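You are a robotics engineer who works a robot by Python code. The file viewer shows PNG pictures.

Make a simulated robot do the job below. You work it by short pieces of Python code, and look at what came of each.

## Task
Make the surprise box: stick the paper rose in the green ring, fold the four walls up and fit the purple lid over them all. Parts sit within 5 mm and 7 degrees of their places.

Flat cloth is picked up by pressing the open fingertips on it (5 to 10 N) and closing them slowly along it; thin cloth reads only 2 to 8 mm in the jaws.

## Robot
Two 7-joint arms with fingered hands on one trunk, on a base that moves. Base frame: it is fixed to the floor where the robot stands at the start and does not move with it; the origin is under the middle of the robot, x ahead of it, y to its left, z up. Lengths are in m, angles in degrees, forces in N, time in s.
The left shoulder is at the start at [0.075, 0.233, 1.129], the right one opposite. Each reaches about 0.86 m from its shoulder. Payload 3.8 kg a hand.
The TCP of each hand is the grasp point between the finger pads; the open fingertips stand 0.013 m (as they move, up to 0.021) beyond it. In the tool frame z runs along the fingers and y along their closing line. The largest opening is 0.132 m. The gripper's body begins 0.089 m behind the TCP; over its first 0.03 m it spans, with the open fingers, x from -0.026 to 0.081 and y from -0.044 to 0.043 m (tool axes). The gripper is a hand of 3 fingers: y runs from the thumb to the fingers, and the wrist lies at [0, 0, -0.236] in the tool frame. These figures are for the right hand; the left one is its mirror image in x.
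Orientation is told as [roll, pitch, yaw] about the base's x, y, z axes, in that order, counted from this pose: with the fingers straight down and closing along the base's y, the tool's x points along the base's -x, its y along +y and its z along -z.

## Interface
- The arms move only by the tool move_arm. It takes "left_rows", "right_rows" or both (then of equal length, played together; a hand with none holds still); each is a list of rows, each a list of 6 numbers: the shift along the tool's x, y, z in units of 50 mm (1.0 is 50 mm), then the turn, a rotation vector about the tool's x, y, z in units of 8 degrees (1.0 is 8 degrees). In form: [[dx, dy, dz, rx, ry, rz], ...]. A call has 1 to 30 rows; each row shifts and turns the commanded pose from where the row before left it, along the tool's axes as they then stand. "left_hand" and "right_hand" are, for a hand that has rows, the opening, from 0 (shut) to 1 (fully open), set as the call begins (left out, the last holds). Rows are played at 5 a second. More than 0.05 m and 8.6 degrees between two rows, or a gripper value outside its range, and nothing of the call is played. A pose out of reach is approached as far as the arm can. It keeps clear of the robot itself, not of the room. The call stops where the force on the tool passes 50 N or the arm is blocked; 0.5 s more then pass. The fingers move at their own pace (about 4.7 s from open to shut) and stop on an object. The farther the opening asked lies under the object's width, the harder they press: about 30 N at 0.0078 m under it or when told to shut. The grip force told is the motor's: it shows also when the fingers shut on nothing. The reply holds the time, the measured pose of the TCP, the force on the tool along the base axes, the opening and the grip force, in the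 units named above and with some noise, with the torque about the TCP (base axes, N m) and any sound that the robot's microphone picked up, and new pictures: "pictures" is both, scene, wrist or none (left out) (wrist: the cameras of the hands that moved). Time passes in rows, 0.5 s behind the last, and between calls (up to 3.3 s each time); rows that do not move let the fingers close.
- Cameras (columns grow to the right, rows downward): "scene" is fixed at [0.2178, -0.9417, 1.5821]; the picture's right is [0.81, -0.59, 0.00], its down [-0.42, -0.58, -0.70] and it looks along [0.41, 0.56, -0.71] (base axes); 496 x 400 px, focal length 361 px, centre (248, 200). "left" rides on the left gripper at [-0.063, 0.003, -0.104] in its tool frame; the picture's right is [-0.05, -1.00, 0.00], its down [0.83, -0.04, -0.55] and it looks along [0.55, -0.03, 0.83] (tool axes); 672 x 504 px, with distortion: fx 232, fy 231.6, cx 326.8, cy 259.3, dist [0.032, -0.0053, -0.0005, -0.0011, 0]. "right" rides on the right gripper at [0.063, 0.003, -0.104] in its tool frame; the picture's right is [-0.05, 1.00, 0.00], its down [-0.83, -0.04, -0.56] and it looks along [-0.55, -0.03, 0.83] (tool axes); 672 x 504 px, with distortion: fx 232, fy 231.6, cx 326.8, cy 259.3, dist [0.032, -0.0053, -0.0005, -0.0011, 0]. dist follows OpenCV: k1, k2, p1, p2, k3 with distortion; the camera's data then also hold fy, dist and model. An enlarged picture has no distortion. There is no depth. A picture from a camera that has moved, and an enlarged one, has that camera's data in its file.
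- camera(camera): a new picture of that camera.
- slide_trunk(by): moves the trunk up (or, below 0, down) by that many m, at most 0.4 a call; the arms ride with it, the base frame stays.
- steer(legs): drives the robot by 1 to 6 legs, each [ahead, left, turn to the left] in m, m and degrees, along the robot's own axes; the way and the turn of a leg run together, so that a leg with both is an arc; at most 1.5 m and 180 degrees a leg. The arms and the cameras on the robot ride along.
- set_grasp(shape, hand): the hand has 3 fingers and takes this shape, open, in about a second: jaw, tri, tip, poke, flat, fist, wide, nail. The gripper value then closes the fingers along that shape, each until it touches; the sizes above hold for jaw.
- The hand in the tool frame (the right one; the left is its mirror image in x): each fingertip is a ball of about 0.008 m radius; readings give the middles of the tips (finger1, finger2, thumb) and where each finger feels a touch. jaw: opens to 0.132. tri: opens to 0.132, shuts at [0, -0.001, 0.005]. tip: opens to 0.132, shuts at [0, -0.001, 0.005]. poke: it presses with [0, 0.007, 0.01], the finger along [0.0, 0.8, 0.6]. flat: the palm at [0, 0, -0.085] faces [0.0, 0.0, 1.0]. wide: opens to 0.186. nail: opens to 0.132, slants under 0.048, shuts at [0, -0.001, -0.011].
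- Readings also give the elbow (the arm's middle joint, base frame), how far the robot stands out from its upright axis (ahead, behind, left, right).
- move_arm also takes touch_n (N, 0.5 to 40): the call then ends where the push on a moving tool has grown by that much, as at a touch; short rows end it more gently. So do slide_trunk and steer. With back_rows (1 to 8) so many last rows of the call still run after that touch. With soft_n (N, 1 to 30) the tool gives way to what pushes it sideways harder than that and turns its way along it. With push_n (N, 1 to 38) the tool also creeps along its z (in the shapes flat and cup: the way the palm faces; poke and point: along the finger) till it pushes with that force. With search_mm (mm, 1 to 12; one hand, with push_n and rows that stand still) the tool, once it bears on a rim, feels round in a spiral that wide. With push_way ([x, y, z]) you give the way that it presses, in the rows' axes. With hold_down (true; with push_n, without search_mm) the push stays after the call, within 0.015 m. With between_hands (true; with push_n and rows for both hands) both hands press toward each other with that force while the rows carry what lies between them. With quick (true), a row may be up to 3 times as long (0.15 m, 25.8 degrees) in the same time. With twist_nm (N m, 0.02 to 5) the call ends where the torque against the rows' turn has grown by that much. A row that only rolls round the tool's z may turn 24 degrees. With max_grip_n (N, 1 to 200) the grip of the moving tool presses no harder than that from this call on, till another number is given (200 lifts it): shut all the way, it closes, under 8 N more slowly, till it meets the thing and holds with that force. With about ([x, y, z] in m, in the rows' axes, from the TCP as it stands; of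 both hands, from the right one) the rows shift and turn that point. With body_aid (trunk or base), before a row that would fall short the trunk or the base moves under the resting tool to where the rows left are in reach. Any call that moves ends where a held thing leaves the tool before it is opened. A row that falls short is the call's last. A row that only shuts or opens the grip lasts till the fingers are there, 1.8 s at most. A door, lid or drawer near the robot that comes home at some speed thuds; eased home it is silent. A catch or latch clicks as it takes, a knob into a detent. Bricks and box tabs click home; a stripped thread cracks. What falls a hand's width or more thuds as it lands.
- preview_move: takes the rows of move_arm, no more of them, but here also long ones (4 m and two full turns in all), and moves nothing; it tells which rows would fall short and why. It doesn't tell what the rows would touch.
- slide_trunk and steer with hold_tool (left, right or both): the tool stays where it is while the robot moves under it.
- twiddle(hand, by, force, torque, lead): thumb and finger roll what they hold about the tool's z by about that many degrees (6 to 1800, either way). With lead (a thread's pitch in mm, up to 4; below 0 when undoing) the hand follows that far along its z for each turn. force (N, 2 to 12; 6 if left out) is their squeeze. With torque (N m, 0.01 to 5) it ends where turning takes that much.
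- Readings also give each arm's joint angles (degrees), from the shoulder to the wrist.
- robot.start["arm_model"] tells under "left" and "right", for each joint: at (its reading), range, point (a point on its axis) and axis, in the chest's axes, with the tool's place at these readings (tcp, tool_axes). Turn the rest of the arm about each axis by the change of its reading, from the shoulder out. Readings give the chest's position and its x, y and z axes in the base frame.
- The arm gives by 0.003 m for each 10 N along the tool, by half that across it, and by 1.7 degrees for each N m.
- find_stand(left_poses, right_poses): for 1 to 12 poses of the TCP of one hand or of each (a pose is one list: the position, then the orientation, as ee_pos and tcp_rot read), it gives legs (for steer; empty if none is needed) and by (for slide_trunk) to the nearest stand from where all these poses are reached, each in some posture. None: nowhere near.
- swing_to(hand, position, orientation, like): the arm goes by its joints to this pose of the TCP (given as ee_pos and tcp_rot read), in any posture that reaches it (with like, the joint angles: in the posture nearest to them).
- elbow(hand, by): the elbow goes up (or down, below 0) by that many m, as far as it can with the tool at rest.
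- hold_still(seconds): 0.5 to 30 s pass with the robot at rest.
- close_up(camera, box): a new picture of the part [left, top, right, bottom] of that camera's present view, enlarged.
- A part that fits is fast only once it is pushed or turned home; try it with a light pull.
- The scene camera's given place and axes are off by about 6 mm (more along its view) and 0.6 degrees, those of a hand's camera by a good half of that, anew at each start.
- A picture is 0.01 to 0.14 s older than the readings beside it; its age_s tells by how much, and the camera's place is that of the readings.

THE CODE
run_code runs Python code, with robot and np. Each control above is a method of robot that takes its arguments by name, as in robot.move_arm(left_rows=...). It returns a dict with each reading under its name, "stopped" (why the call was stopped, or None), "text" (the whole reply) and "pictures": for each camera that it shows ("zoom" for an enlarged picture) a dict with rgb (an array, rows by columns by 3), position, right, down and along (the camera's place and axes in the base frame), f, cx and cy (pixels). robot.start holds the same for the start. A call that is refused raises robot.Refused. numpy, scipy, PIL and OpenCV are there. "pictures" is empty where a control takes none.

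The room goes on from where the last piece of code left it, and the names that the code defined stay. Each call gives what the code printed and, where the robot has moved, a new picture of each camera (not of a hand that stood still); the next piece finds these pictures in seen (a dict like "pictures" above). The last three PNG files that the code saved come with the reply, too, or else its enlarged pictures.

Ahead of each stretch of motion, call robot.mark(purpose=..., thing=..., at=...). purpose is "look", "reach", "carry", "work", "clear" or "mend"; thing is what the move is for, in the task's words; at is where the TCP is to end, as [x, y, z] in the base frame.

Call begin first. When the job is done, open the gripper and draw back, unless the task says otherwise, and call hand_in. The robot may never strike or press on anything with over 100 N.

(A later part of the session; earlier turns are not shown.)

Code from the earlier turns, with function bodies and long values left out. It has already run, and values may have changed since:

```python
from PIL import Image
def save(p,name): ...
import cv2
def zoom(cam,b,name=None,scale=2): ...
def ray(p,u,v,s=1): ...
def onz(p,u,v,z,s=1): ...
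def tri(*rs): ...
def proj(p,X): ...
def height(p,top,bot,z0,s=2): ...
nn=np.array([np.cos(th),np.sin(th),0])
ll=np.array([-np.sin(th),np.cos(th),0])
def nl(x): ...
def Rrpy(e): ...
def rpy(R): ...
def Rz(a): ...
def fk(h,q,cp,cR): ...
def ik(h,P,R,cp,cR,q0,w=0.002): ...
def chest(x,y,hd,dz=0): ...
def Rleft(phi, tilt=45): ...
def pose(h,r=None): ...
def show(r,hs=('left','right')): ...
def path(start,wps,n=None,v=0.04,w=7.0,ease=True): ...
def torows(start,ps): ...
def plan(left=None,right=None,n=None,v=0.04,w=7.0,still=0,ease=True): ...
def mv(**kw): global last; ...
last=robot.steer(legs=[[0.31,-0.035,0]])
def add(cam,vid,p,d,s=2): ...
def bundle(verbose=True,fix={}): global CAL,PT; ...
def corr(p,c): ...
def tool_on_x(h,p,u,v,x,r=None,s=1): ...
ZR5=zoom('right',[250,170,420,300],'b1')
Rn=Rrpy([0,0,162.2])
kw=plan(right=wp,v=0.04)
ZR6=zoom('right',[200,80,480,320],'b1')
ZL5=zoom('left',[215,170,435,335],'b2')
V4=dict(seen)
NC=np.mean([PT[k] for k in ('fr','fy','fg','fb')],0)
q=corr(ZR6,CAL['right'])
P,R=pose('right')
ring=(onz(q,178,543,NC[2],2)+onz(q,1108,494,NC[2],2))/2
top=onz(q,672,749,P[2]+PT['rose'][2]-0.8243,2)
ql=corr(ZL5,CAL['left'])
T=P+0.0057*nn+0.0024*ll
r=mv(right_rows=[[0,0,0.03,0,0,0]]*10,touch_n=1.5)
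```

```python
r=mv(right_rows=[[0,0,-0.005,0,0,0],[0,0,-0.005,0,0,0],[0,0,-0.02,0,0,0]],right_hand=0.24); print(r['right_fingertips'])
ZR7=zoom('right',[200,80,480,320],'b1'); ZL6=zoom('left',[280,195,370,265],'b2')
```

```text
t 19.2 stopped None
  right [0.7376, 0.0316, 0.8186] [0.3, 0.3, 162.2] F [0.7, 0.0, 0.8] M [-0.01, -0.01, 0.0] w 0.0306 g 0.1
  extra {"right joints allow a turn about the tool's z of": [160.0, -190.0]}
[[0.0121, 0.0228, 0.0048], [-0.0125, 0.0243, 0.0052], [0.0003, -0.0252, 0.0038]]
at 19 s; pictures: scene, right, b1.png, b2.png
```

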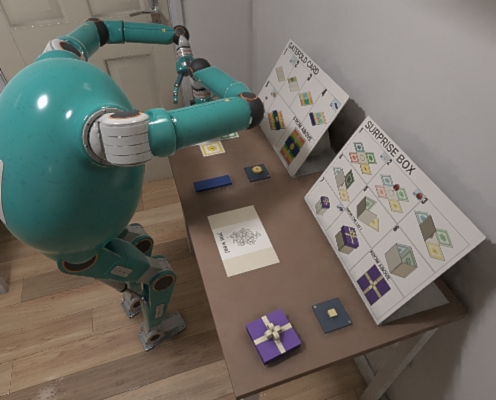

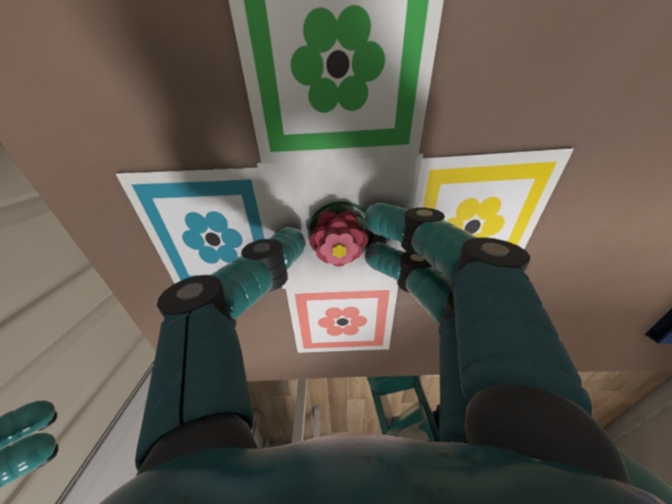

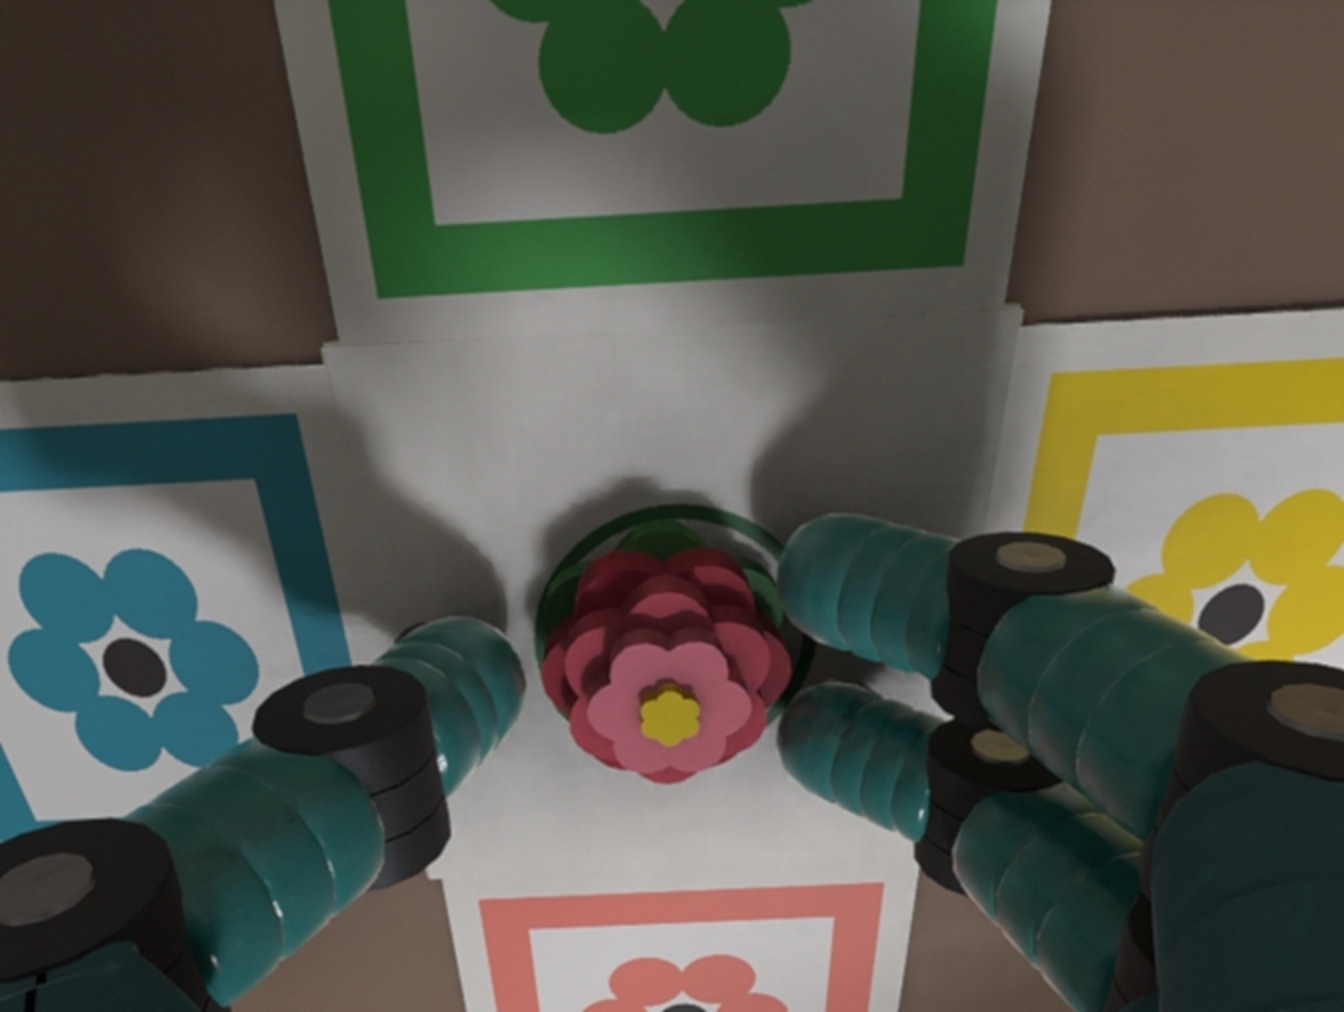

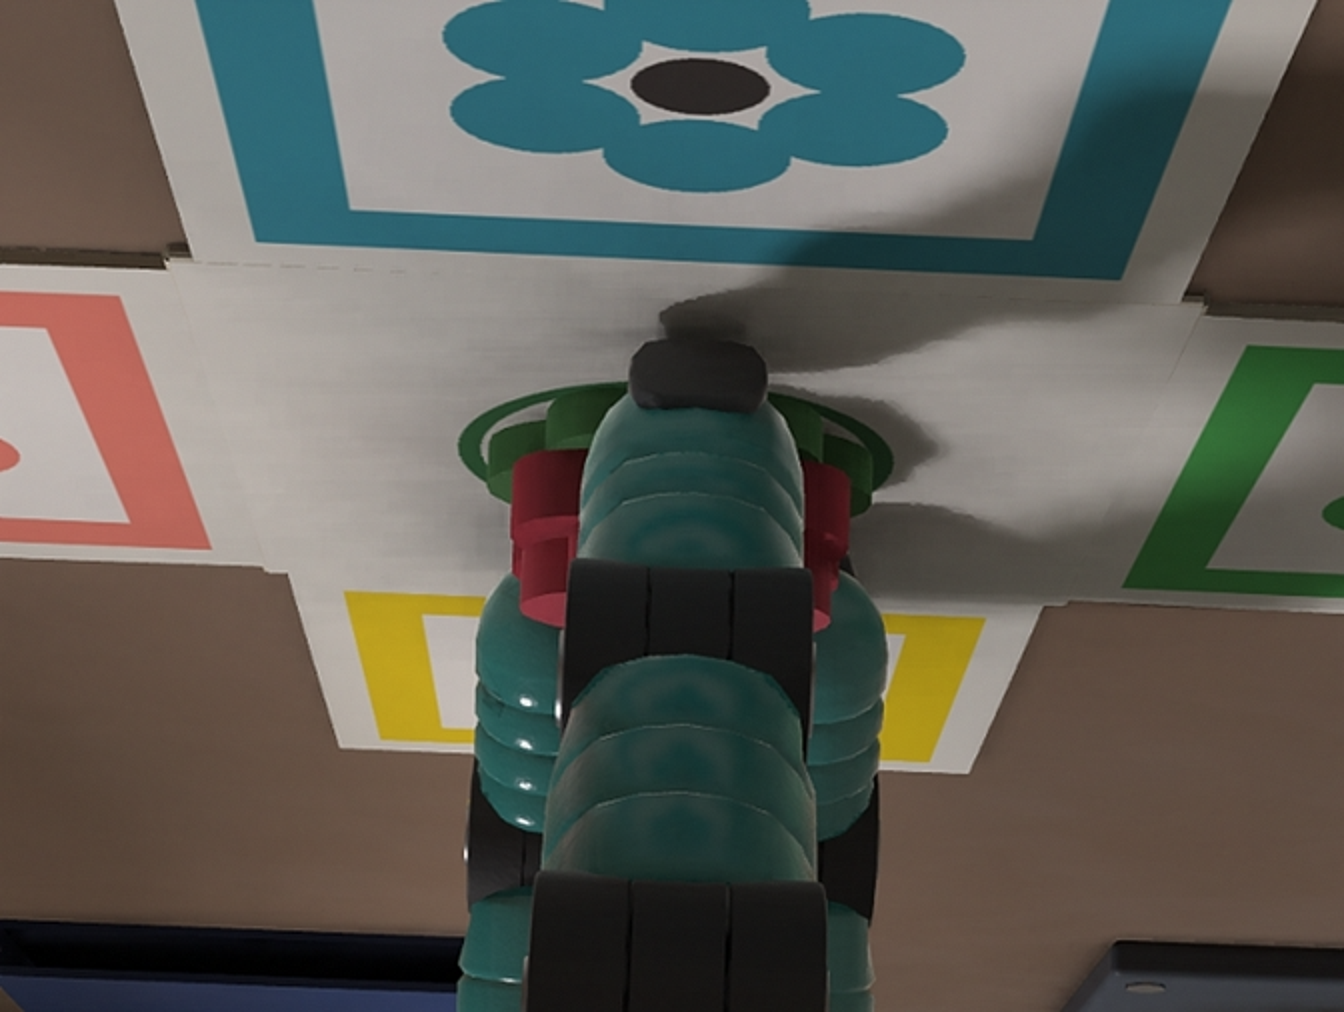

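```python
robot.mark(purpose='work',thing='paper rose',at=[0.737,0.0305,0.818])
r=mv(right_rows=[[0,0.01,0,0,0,0],[0,0.01,0,0,0,0],[0]*6],right_hand=0,max_grip_n=14); print(r['right_fingertips'])
ZR7=zoom('right',[200,80,480,320],'b1')
if r['right_width']>0.018:
    r=mv(right_rows=[[0]*6]*12,push_n=8); print(r['text'])
ZR7=zoom('right',[200,80,480,320],'b2'); ZL6=zoom('left',[280,195,370,265],'b3')
```

```text
t 20.5 stopped None
  right [0.7379, 0.0284, 0.8183] [0.3, 0.3, 162.2] F [0.2, -0.5, 0.1] M [0.01, -0.03, -0.02] w 0.0236 g 14.1
  extra {'right_touch': [[0.008, 0.0135, 0.0069], [-0.0106, 0.0152, 0.0071], [-0.0003, -0.014, 0.0068]], "right joints allow a turn about the tool's z of": [160.0, -190.0]}
[[0.0122, 0.0177, 0.0048], [-0.0119, 0.0201, 0.0052], [0.0002, -0.0195, 0.0042]]
t 23.1 stopped None
  right [0.7387, 0.0293, 0.8166] [0.0, 0.4, 162.3] F [-0.1, -0.2, 8.4] M [0.02, 0.0, 0.03] w 0.0238 g 13.8
  extra {'left_mean force': [0.14, -0.03, 0.14], 'right_mean force': [-0.1, -0.56, 7.42], 'right_touch': [[0.0079, 0.0141, 0.0057], [-0.0098, 0.0154, 0.0061], [0.0003, -0.0135, 0.0059]], "right joints allow a turn about the tool's z of": [160.0, -190.0]}
t: 23.1
left_ee_pos: [0.7873, 0.1882, 0.87]
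left_tcp_rot: [-0.3, 44.8, 72.0]
left_wrist_force: [-0.7, 0.6, 0.4]
left_mean force: [0.14, -0.03, 0.14]
left_moment: [-0.01, -0.01, -0.01]
left_width: 0.1322
left_gripper_force: 0.1
left_shape: jaw
left_fingertips: [[-0.012, 0.0743, 0.0051], [0.0122, 0.0737, 0.0045], [-0.0005, -0.0749, 0.0039]]
left_joint angles: [71.6, 75.7, -52.9, 88.8, -50.6, 77.1, 3.3]
left_elbow: [0.5675, 0.4664, 1.0779]
right_ee_pos: [0.7387, 0.0293, 0.8166]
right_tcp_rot: [0.0, 0.4, 162.3]
right_wrist_force: [-0.1, -0.2, 8.4]
right_mean force: [-0.1, -0.56, 7.42]
right_moment: [0.02, 0.0, 0.03]
right_width: 0.0238
right_gripper_force: 13.8
right_shape: jaw
right_fingertips: [[0.0122, 0.0177, 0.0048], [-0.0119, 0.0201, 0.0052], [0.0002, -0.0195, 0.0042]]
right_touch: [[0.0079, 0.0141, 0.0057], [-0.0098, 0.0154, 0.0061], [0.0003, -0.0135, 0.0059]]
right_joint angles: [100.7, 24.9, -74.2, 93.2, -100.1, 88.9, 16.9]
right_elbow: [0.7043, -0.2646, 1.0665]
right joints allow a turn about the tool's z of: [160.0, -190.0]
trunk travel left (down, up): [-0.412, 0.07]
robot x, y, heading: [0.3086, -0.0373, -0.2]
stands out: [0.579, 0.28, 0.568, 0.313]
chest position: [0.3381, -0.0361, 1.1129]
chest axes: [[0.9262, -0.0015, -0.377], [0.0017, 1.0, 0.0001], [0.377, -0.0008, 0.9262]]
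at 23 s; pictures: scene, right, b1.png, b2.png, b3.png
```

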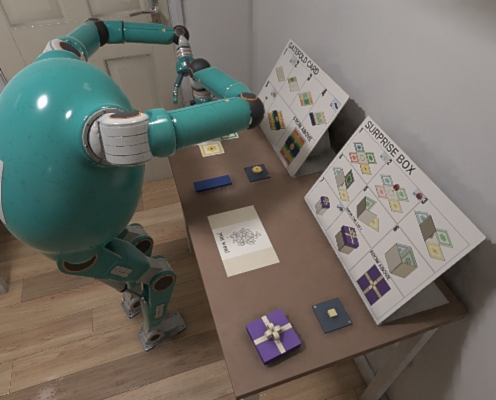

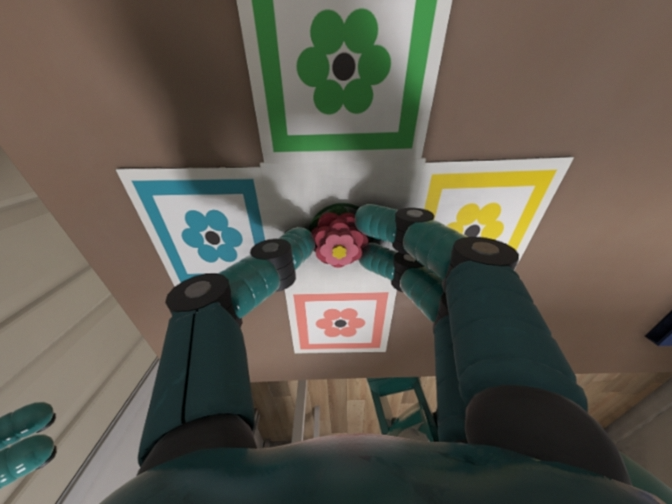

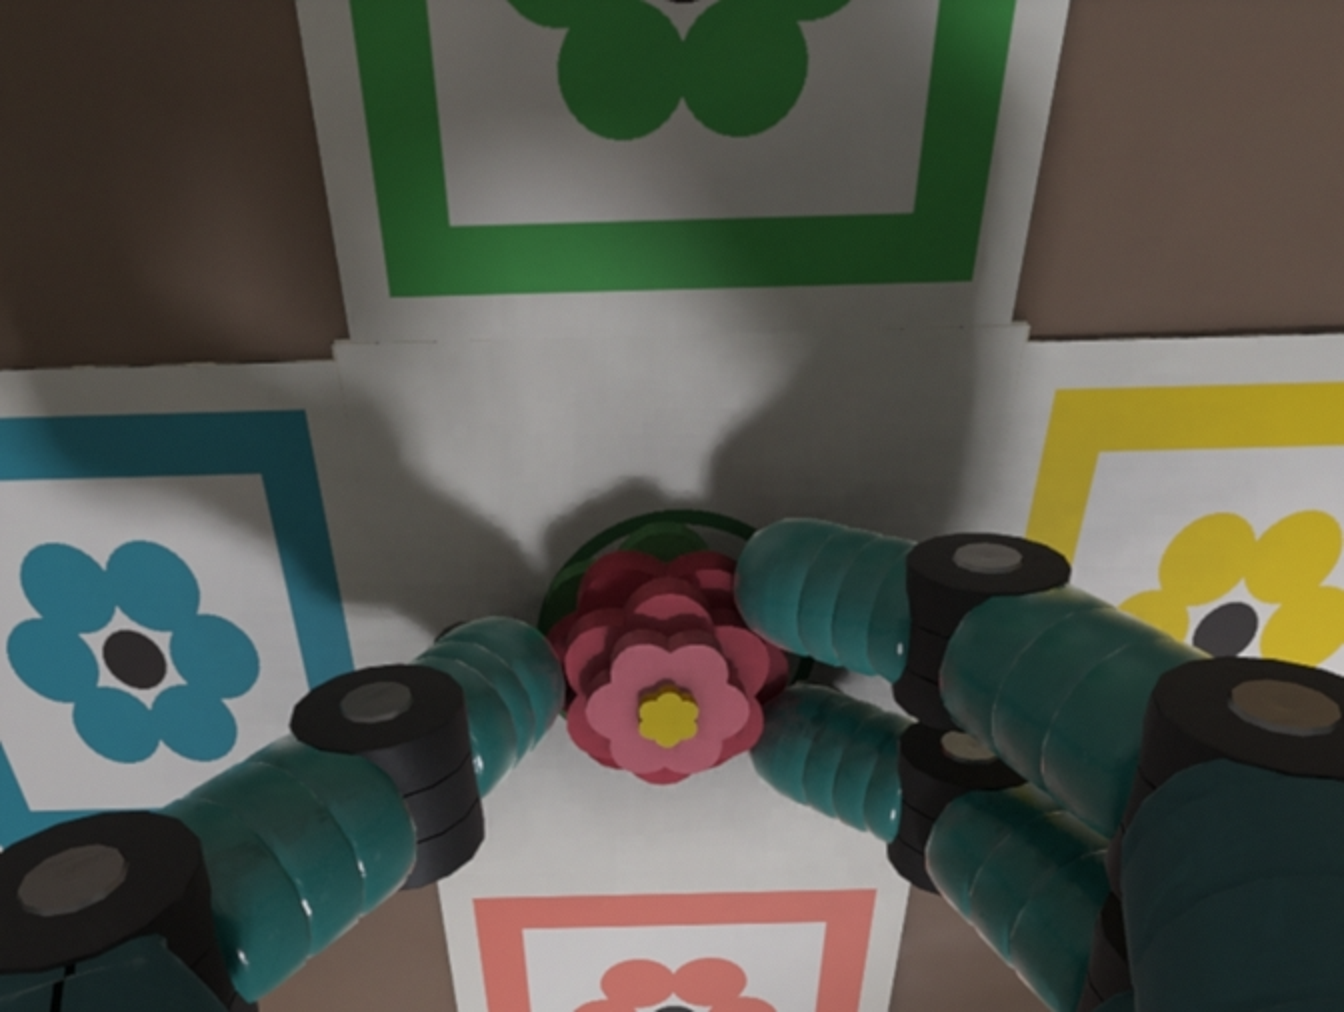

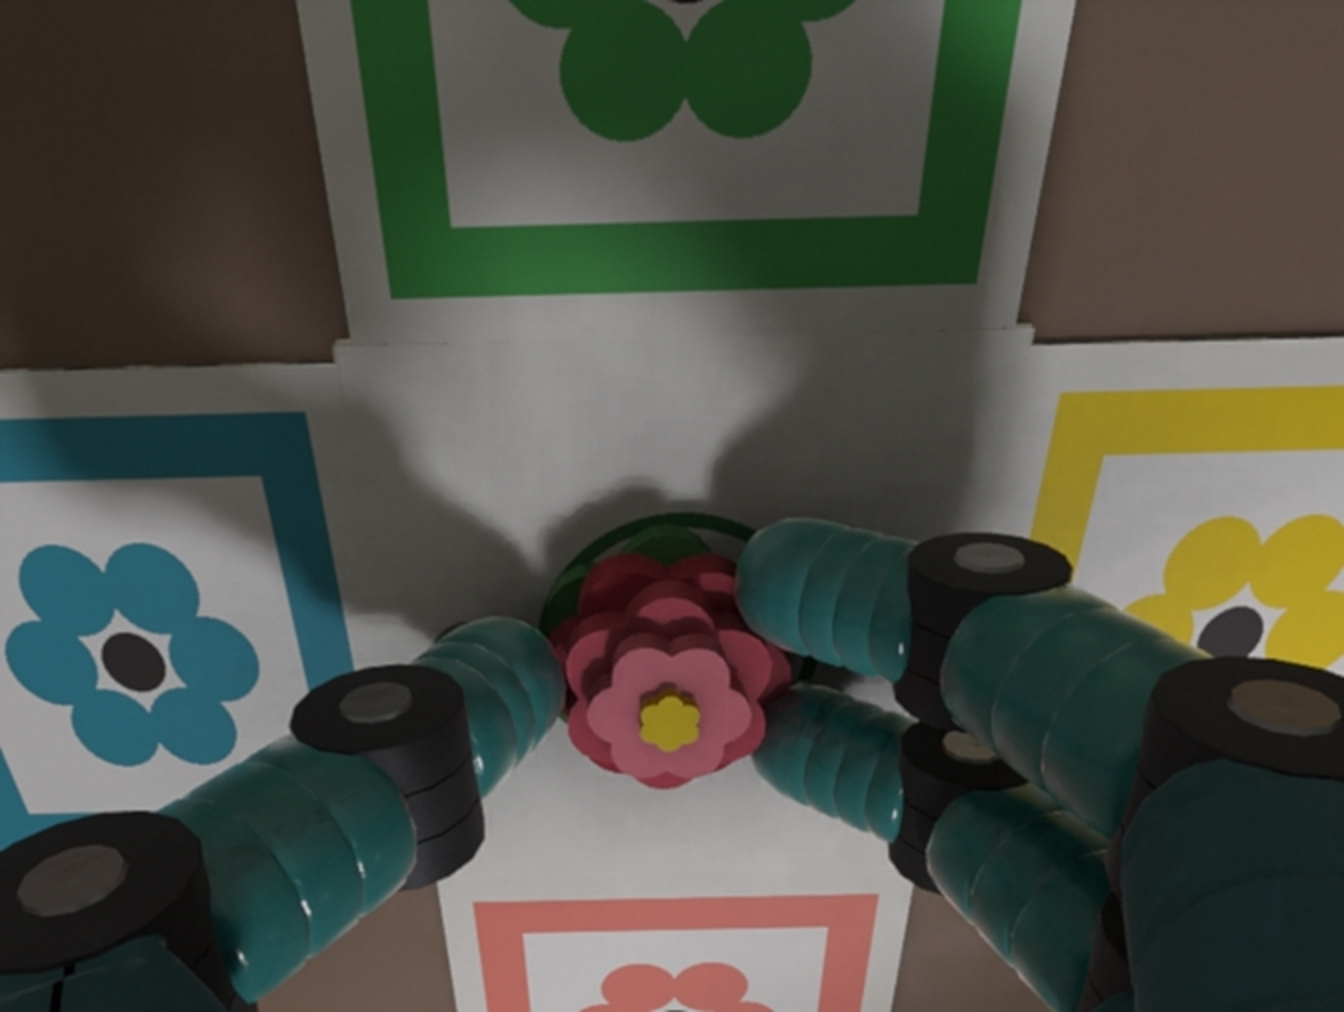

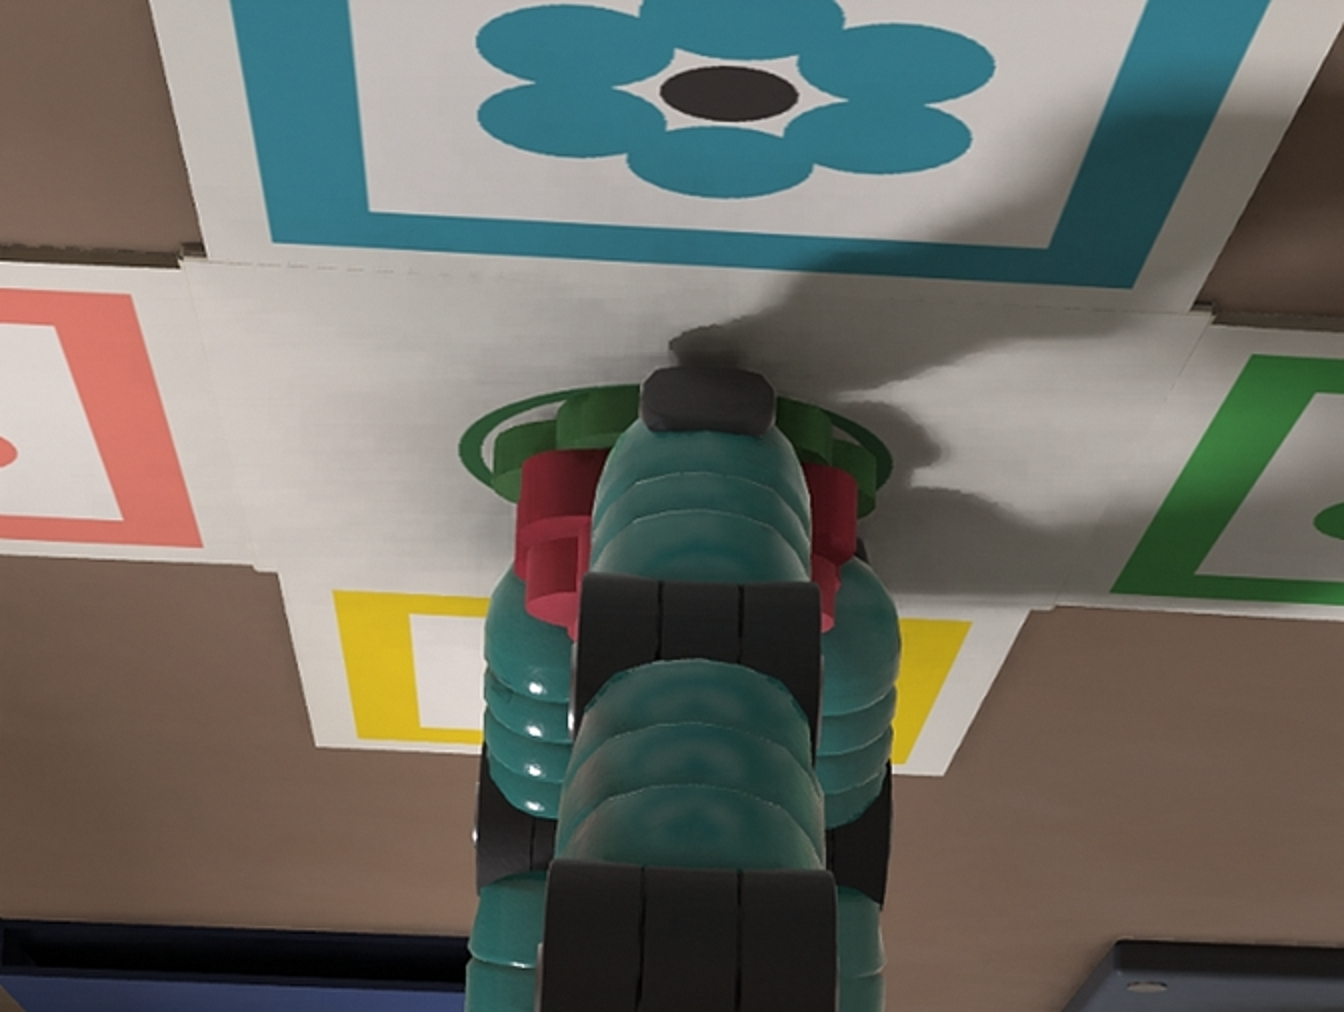

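```python
robot.mark(purpose='work',thing='paper rose (light pull, lifting the card)',at=[0.738,0.029,0.835])
r=mv(right_rows=[[0,0,-0.04,0,0,0],[0,0,-0.05,0,0,0],[0,0,-0.07,0,0,0],[0,0,-0.1,0,0,0],[0,0,-0.1,0,0,0]]); print(r['right_fingertips'])
ZL6=zoom('left',[215,150,435,315],'b3')
```

```text
t 24.5 stopped None
  right [0.7392, 0.0295, 0.8324] [0.2, 0.3, 162.2] F [0.6, -0.3, -0.6] M [-0.02, 0.03, 0.03] w 0.0182 g 13.9
  extra {'right_touch': [[0.007, 0.0136, 0.0138], [-0.0066, 0.0164, 0.0139], [-0.0005, -0.0106, 0.0055]], "right joints allow a turn about the tool's z of": [160.0, -190.0]}
[[0.0125, 0.0152, 0.0051], [-0.0116, 0.0167, 0.0052], [-0.0004, -0.0146, 0.002]]
at 25 s; pictures: scene, right, b3.png
```

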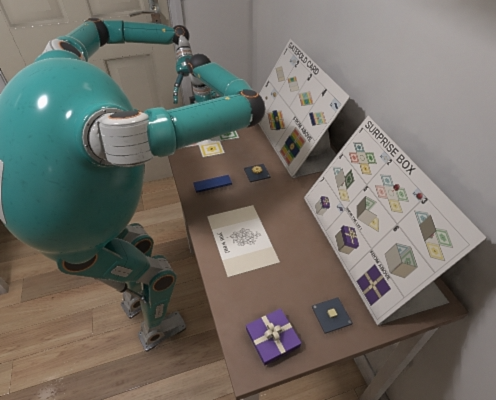

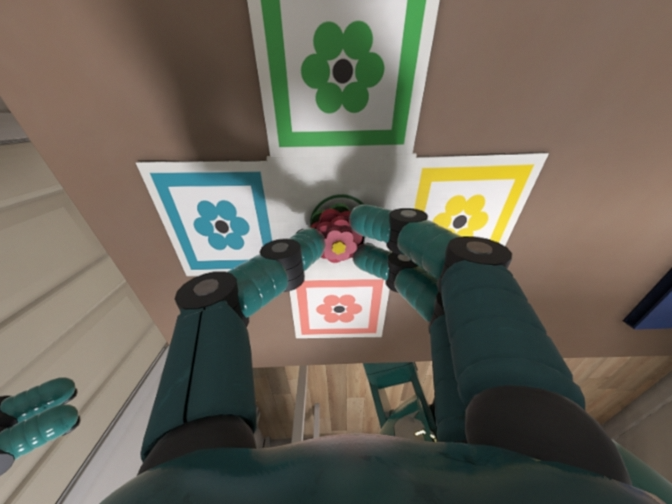

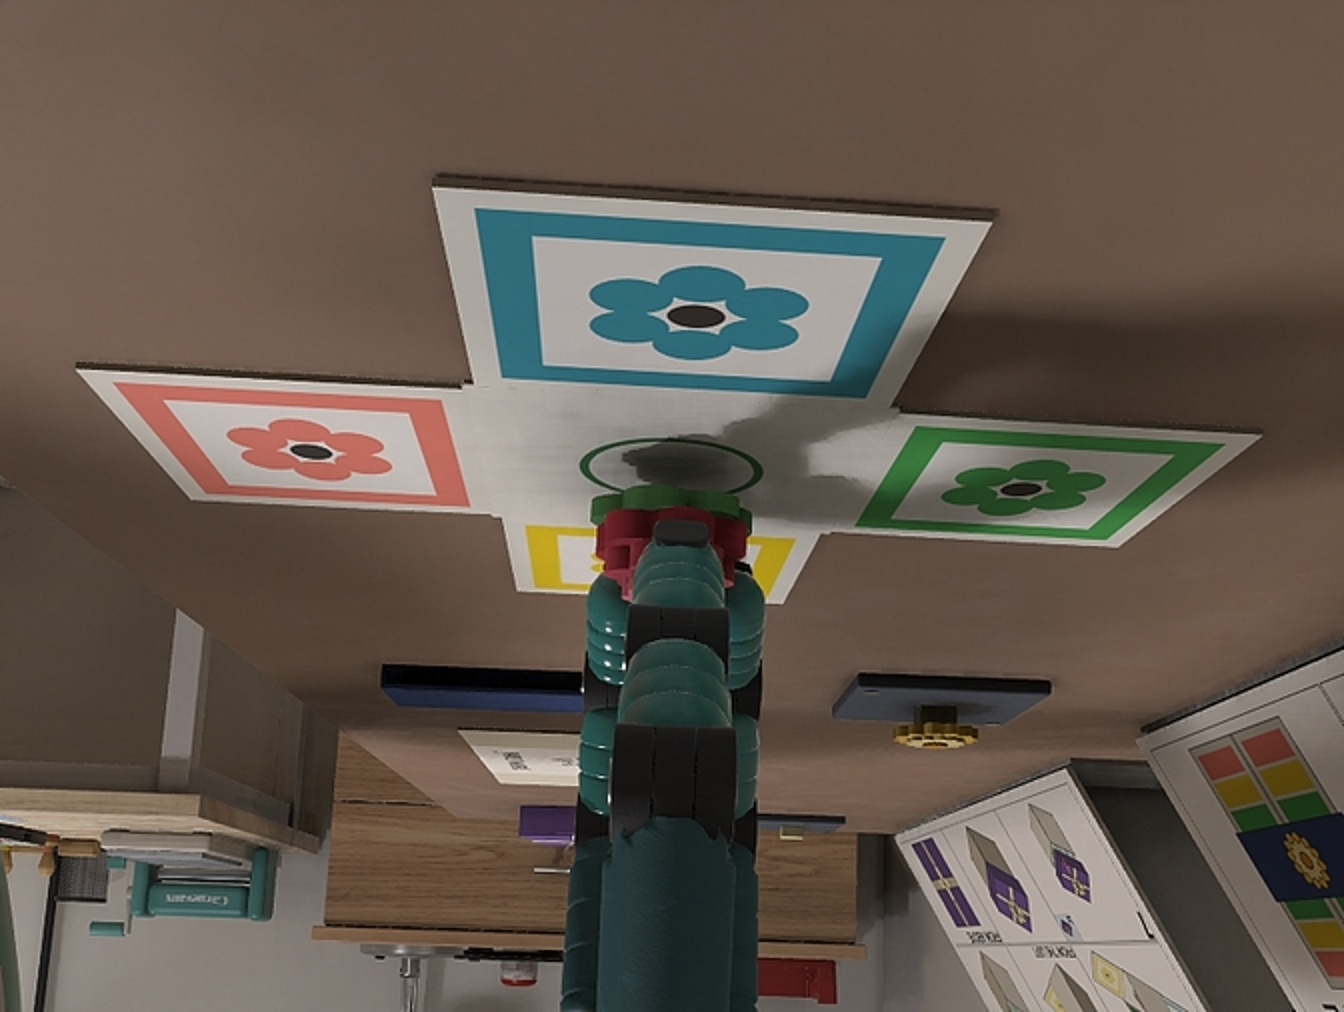

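```python
ZR7=zoom('right',[200,80,480,320],'b2'); ZL6=zoom('left',[280,205,370,275],'b3'); print(last['text'])
```

```text
t: 24.5
left_ee_pos: [0.7877, 0.1883, 0.8701]
left_tcp_rot: [-0.3, 44.8, 72.0]
left_wrist_force: [-0.6, 1.0, -0.1]
left_moment: [0.0, 0.02, -0.02]
left_width: 0.1322
left_gripper_force: 0.1
left_shape: jaw
left_fingertips: [[-0.012, 0.0743, 0.0051], [0.0122, 0.0737, 0.0045], [-0.0005, -0.0749, 0.0039]]
left_joint angles: [71.6, 75.7, -52.9, 88.8, -50.6, 77.1, 3.3]
left_elbow: [0.566, 0.4671, 1.0782]
right_ee_pos: [0.7392, 0.0295, 0.8324]
right_tcp_rot: [0.2, 0.3, 162.2]
right_wrist_force: [0.6, -0.3, -0.6]
right_moment: [-0.02, 0.03, 0.03]
right_width: 0.0182
right_gripper_force: 13.9
right_shape: jaw
right_fingertips: [[0.0125, 0.0152, 0.0051], [-0.0116, 0.0167, 0.0052], [-0.0004, -0.0146, 0.002]]
right_touch: [[0.007, 0.0136, 0.0138], [-0.0066, 0.0164, 0.0139], [-0.0005, -0.0106, 0.0055]]
right_joint angles: [101.9, 25.4, -73.2, 93.8, -98.6, 90.2, 17.2]
right_elbow: [0.7062, -0.2675, 1.0702]
right joints allow a turn about the tool's z of: [160.0, -190.0]
trunk travel left (down, up): [-0.412, 0.07]
robot x, y, heading: [0.3086, -0.0373, -0.2]
stands out: [0.579, 0.28, 0.568, 0.313]
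chest position: [0.3385, -0.036, 1.1129]
chest axes: [[0.926, -0.0016, -0.3774], [0.0017, 1.0, 0.0], [0.3774, -0.0007, 0.926]]
at 25 s; pictures: b2.png, b3.png
```

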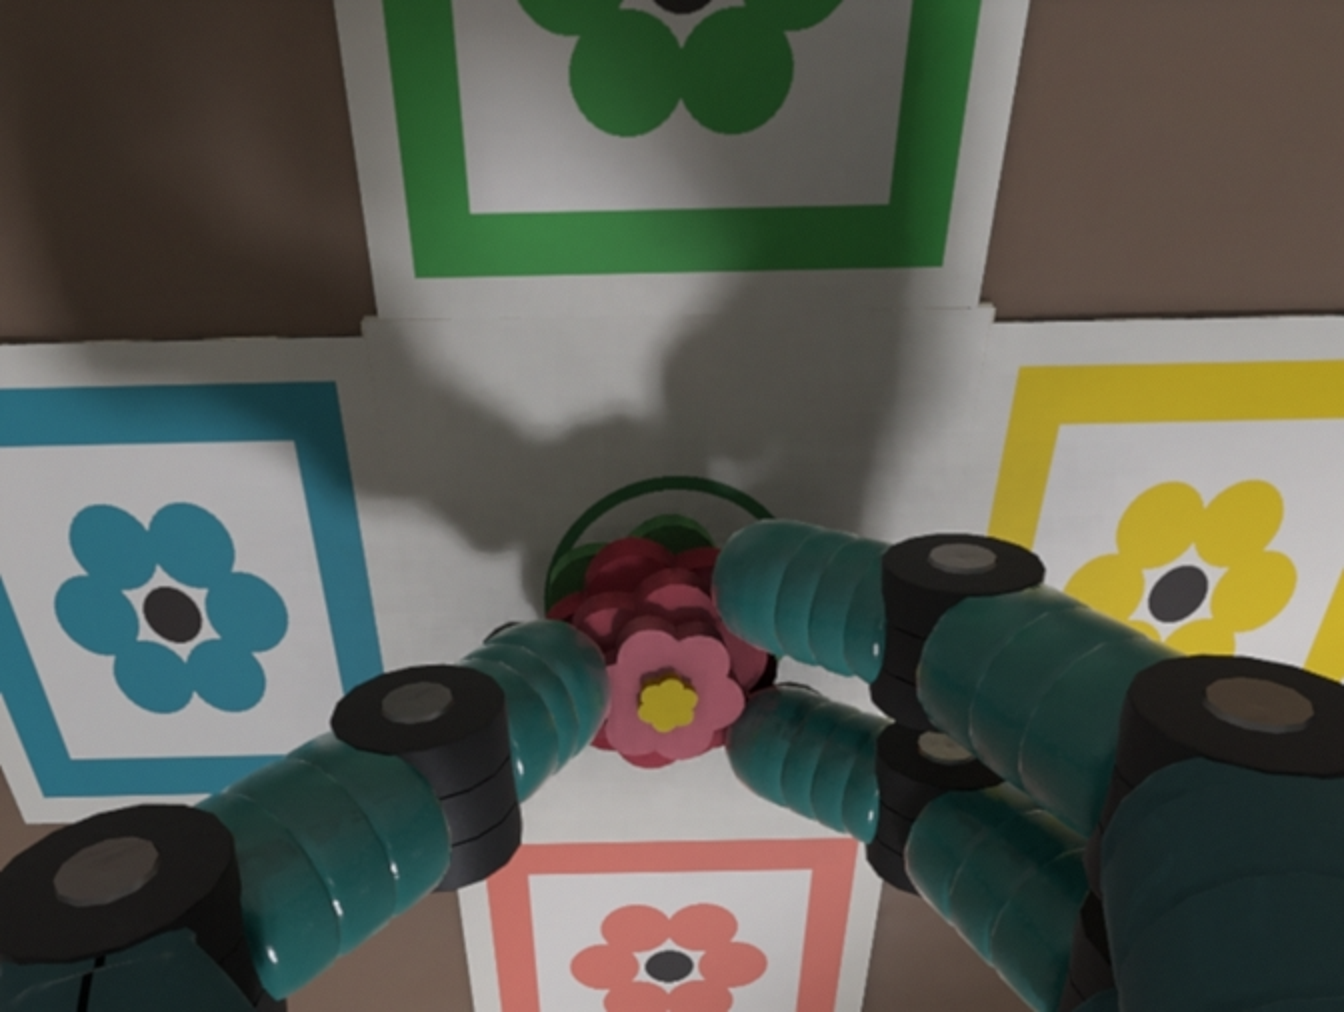

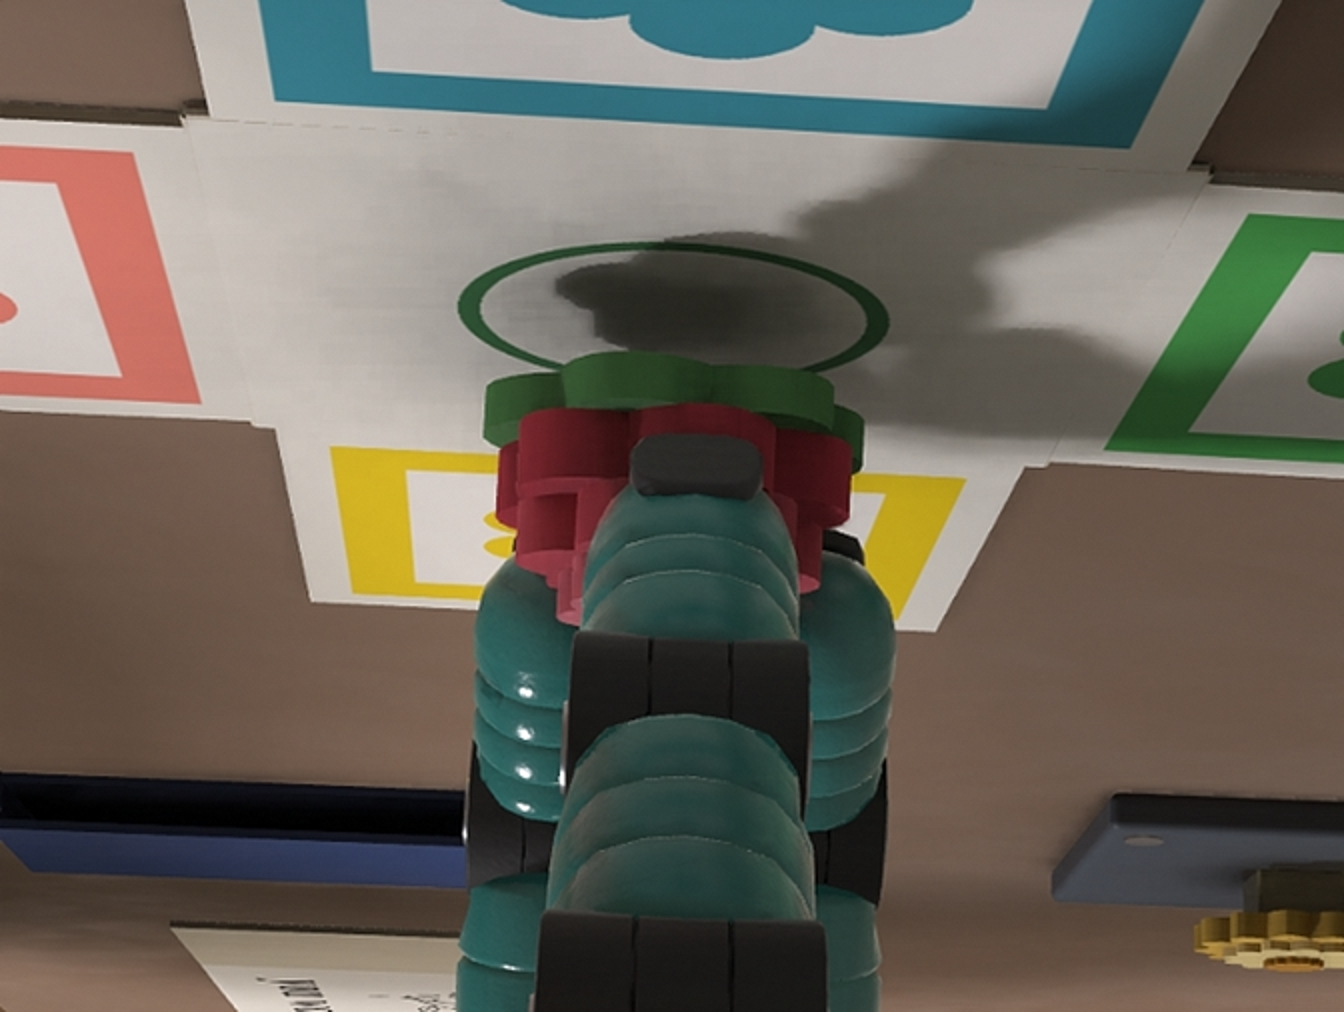

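```python
def rect(p,cam,C,z,half=0.03,N=800):
    q=corr(p,CAL[cam]); g=np.linspace(half,-half,N); A,B=np.meshgrid(g,g,indexing='ij')
    X=np.r_[C[:2],z]+A.reshape(-1,1)*nn+B.reshape(-1,1)*ll
    uv=proj(q,X).reshape(N,N,2).astype('float32'); return cv2.remap(p['rgb'],uv[...,0],uv[...,1],cv2.INTER_CUBIC)
q=corr(ZR7,CAL['right']); P,R=pose('right')
for z in (0.7995,0.8004,0.8015):
    fb,fy=onz(q,173,615,z,2),onz(q,1177,594,z,2); print(z,np.linalg.norm(fb-fy),nl((fb+fy)/2),np.degrees(np.arctan2(*(fb-fy)[1::-1]))-90)
fb,fy=onz(q,173,615,.8004,2),onz(q,1177,594,.8004,2); ring=(fb+fy)/2
ql=corr(ZL6,CAL['left']); print(proj(ql,[ring+[0,0,h] for h in (0,0.010,0.012,0.014)])*2)
print(nl(onz(q,668,703,0.8004+0.011+0.0215,2)-ring))
Zr=zoom('right',[295,200,385,275])
im=rect(Zr,'right',ring,0.8004+0.011+0.0195,0.025); im=np.clip(im*1.6,0,255).astype('uint8')
cv2.line(im,(400,0),(400,800),(255,255,255),1);cv2.line(im,(0,400),(800,400),(255,255,255),1);Image.fromarray(im).save('b1.png')
```

```text
0.7995 0.15147953676221354 [0.6909 0.2498 0.7995] -19.768692216936614
0.8004 0.15048529980796516 [0.6914 0.2499 0.8004] -19.7686922169366
0.8015 0.14927012130832837 [0.6919 0.2499 0.8015] -19.768692216936586
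[[670.2544 327.911 ]
 [665.8723 435.1521]
 [664.9889 456.7709]
 [664.1032 478.4472]]
[0.0021 0.0025 0.0325]
at 25 s; pictures: b1.png
```

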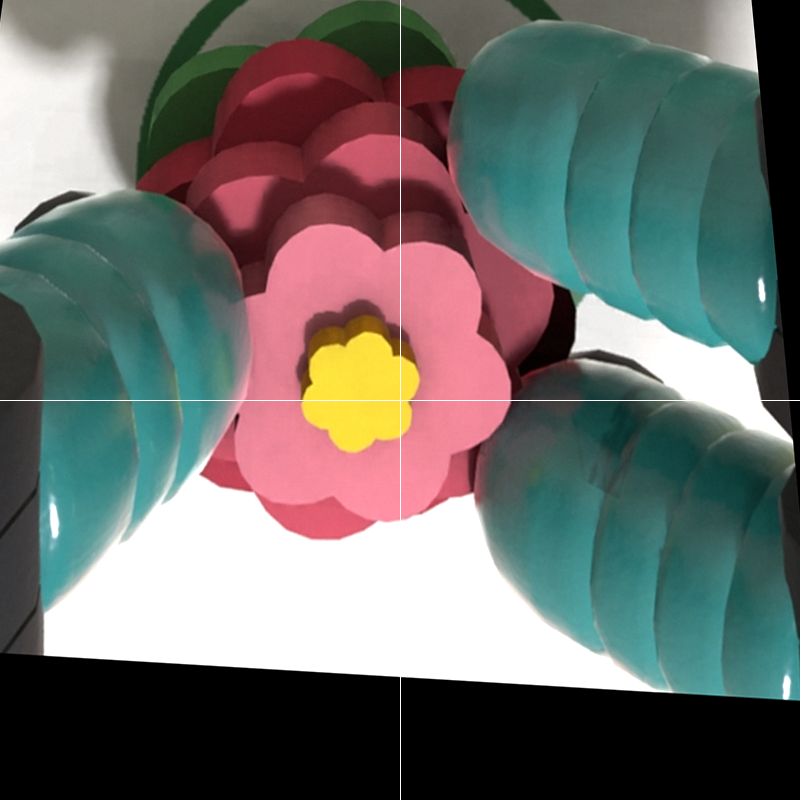

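```python
rc=ring+0.001*nn+0.0024*ll
T=ring+Rz(9.7)@np.r_[(P-rc)[:2],0]; T[2]=0.8235
robot.mark(purpose='work',thing='paper rose (press home)',at=[float(T[0]),float(T[1]),0.821])
r=mv(**plan(right=[(T,Rz(9.7)@R)],n=4))
r=mv(right_rows=[[0]*6]*20,push_n=13); print(r['right_fingertips'])
ZR7=zoom('right',[200,80,480,320],'b2'); ZL6=zoom('left',[280,195,370,265],'b3')
```

```text
t 25.6 stopped None
  right [0.7364, 0.0285, 0.8237] [0.1, 0.4, 172.0] F [0.5, -0.7, -0.4] M [0.01, 0.02, 0.02] w 0.0182 g 14.0
  extra {'right_touch': [[0.0067, 0.0138, 0.013], [-0.0069, 0.0159, 0.0136], [0.0002, -0.0097, 0.0059]], "right joints allow a turn about the tool's z of": [170.0, -180.0]}
t 29.8 stopped None
  right [0.7351, 0.0286, 0.8231] [0.1, 0.5, 172.0] F [-1.1, -2.9, 12.8] M [-0.05, 0.01, -0.01] w 0.0188 g 13.8
  extra {'left_mean force': [-0.05, -0.04, 0.03], 'right_mean force': [-0.94, -1.86, 12.47], 'right_touch': [[0.0078, 0.0137, 0.0127], [-0.0077, 0.0156, 0.0134], [0.001, -0.013, 0.0095]], "right joints allow a turn about the tool's z of": [170.0, -180.0]}
[[0.0125, 0.0152, 0.0051], [-0.0116, 0.0167, 0.0052], [0.0006, -0.0127, 0.0017]]
at 30 s; pictures: scene, right, b2.png, b3.png
```

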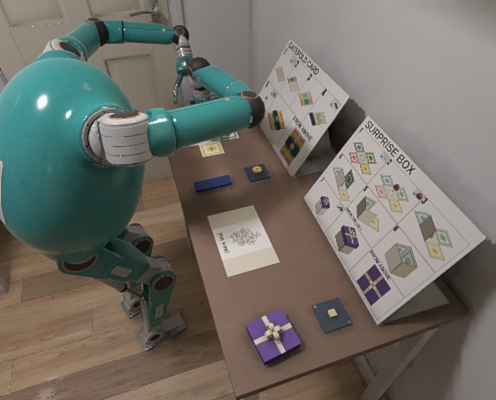

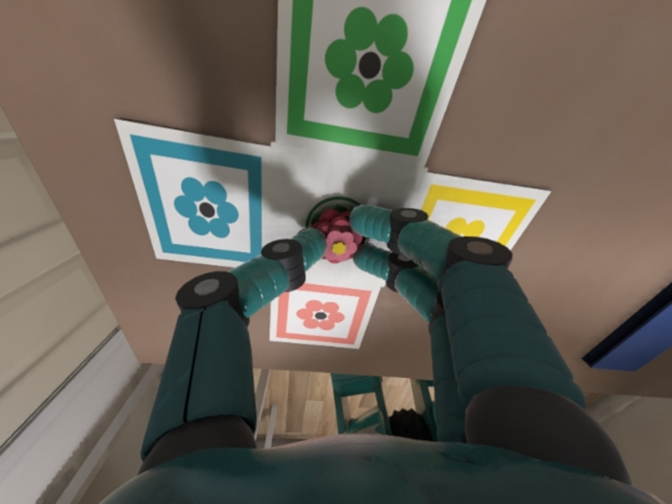

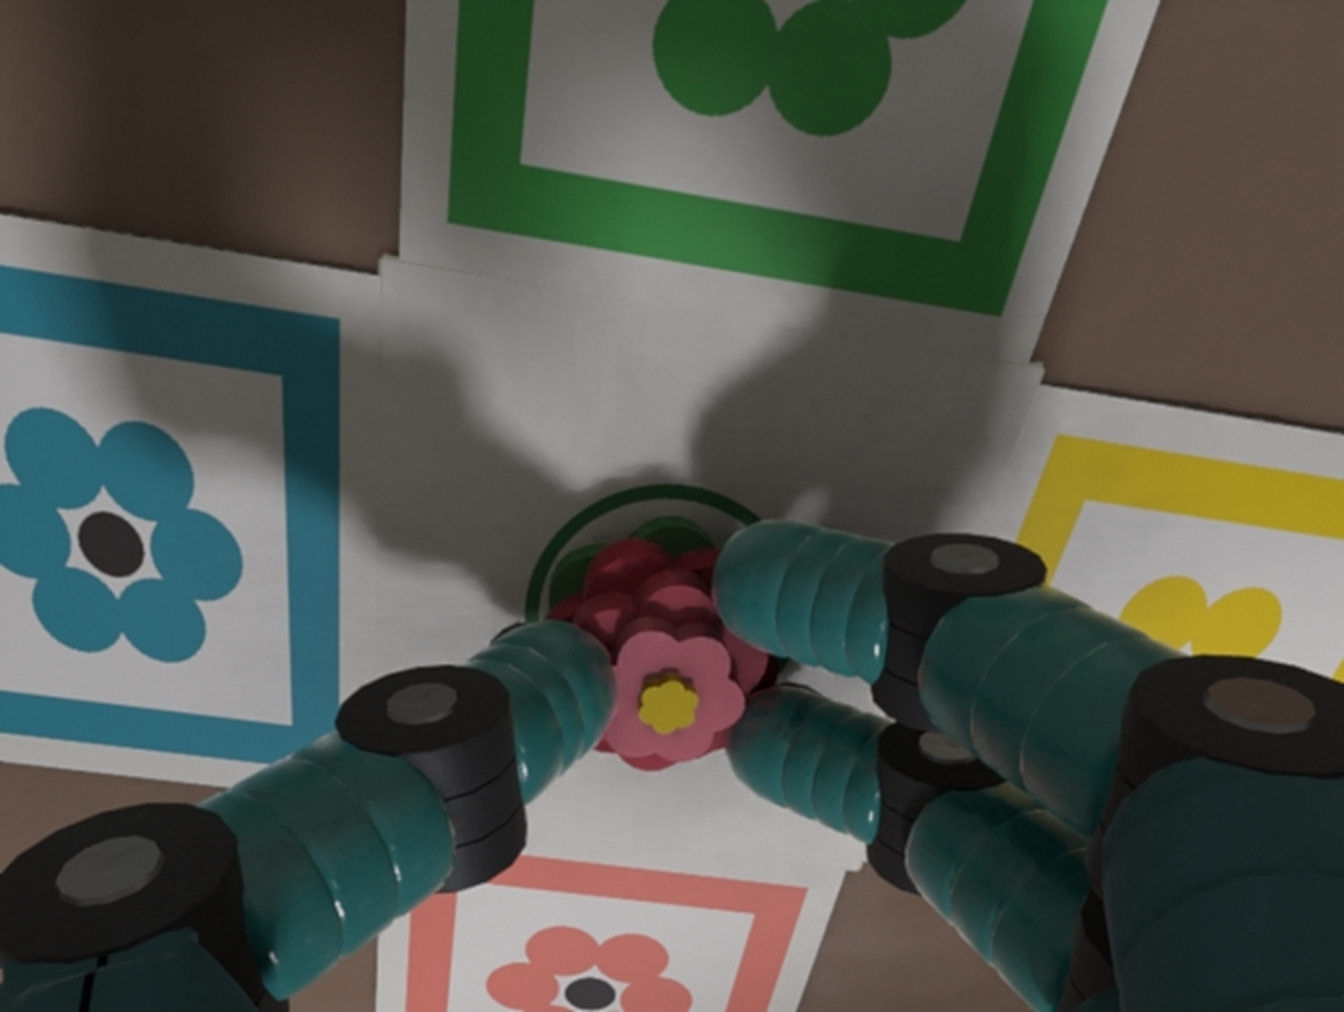

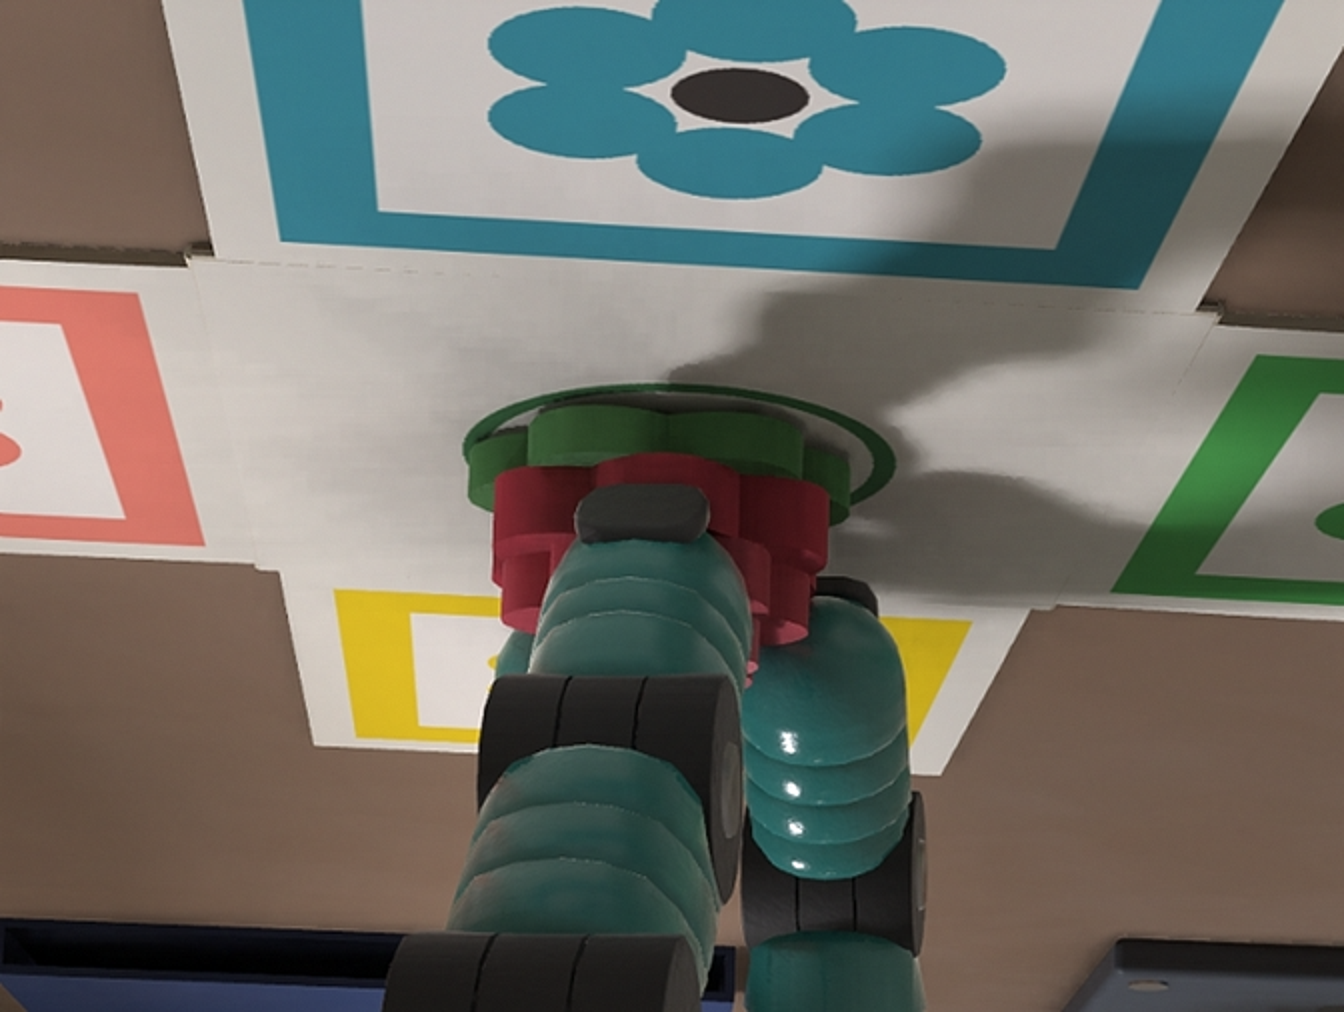

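```python
robot.mark(purpose='work',thing='paper rose (light pull)',at=[0.736,0.0286,0.826])
r=mv(right_rows=[[0,0,-0.03,0,0,0]]*2+[[0,0,-0.015,0,0,0]]*4+[[0]*6]*3); print(r['right_fingertips'])
ZR7=zoom('right',[200,80,480,320],'b1'); ZL6=zoom('left',[280,195,370,265],'b2');ZL6=zoom('left',[215,150,435,315],'b3')
```

```text
t 31.7 stopped None
  right [0.7356, 0.0302, 0.8245] [0.1, 0.4, 172.0] F [0.4, -0.3, 2.5] M [0.04, 0.01, 0.02] w 0.0184 g 14.5
  extra {'left_mean force': [0.37, -0.33, -0.23], 'right_mean force': [0.31, 0.66, 2.53], 'right_touch': [[0.0062, 0.0149, 0.0143], [-0.0074, 0.0154, 0.0133], [-0.0004, -0.0081, 0.0039]], "right joints allow a turn about the tool's z of": [170.0, -180.0]}
[[0.0125, 0.0166, 0.0053], [-0.0124, 0.0178, 0.0054], [-0.0005, -0.0139, 0.0018]]
at 32 s; pictures: scene, b1.png, b2.png, b3.png
```

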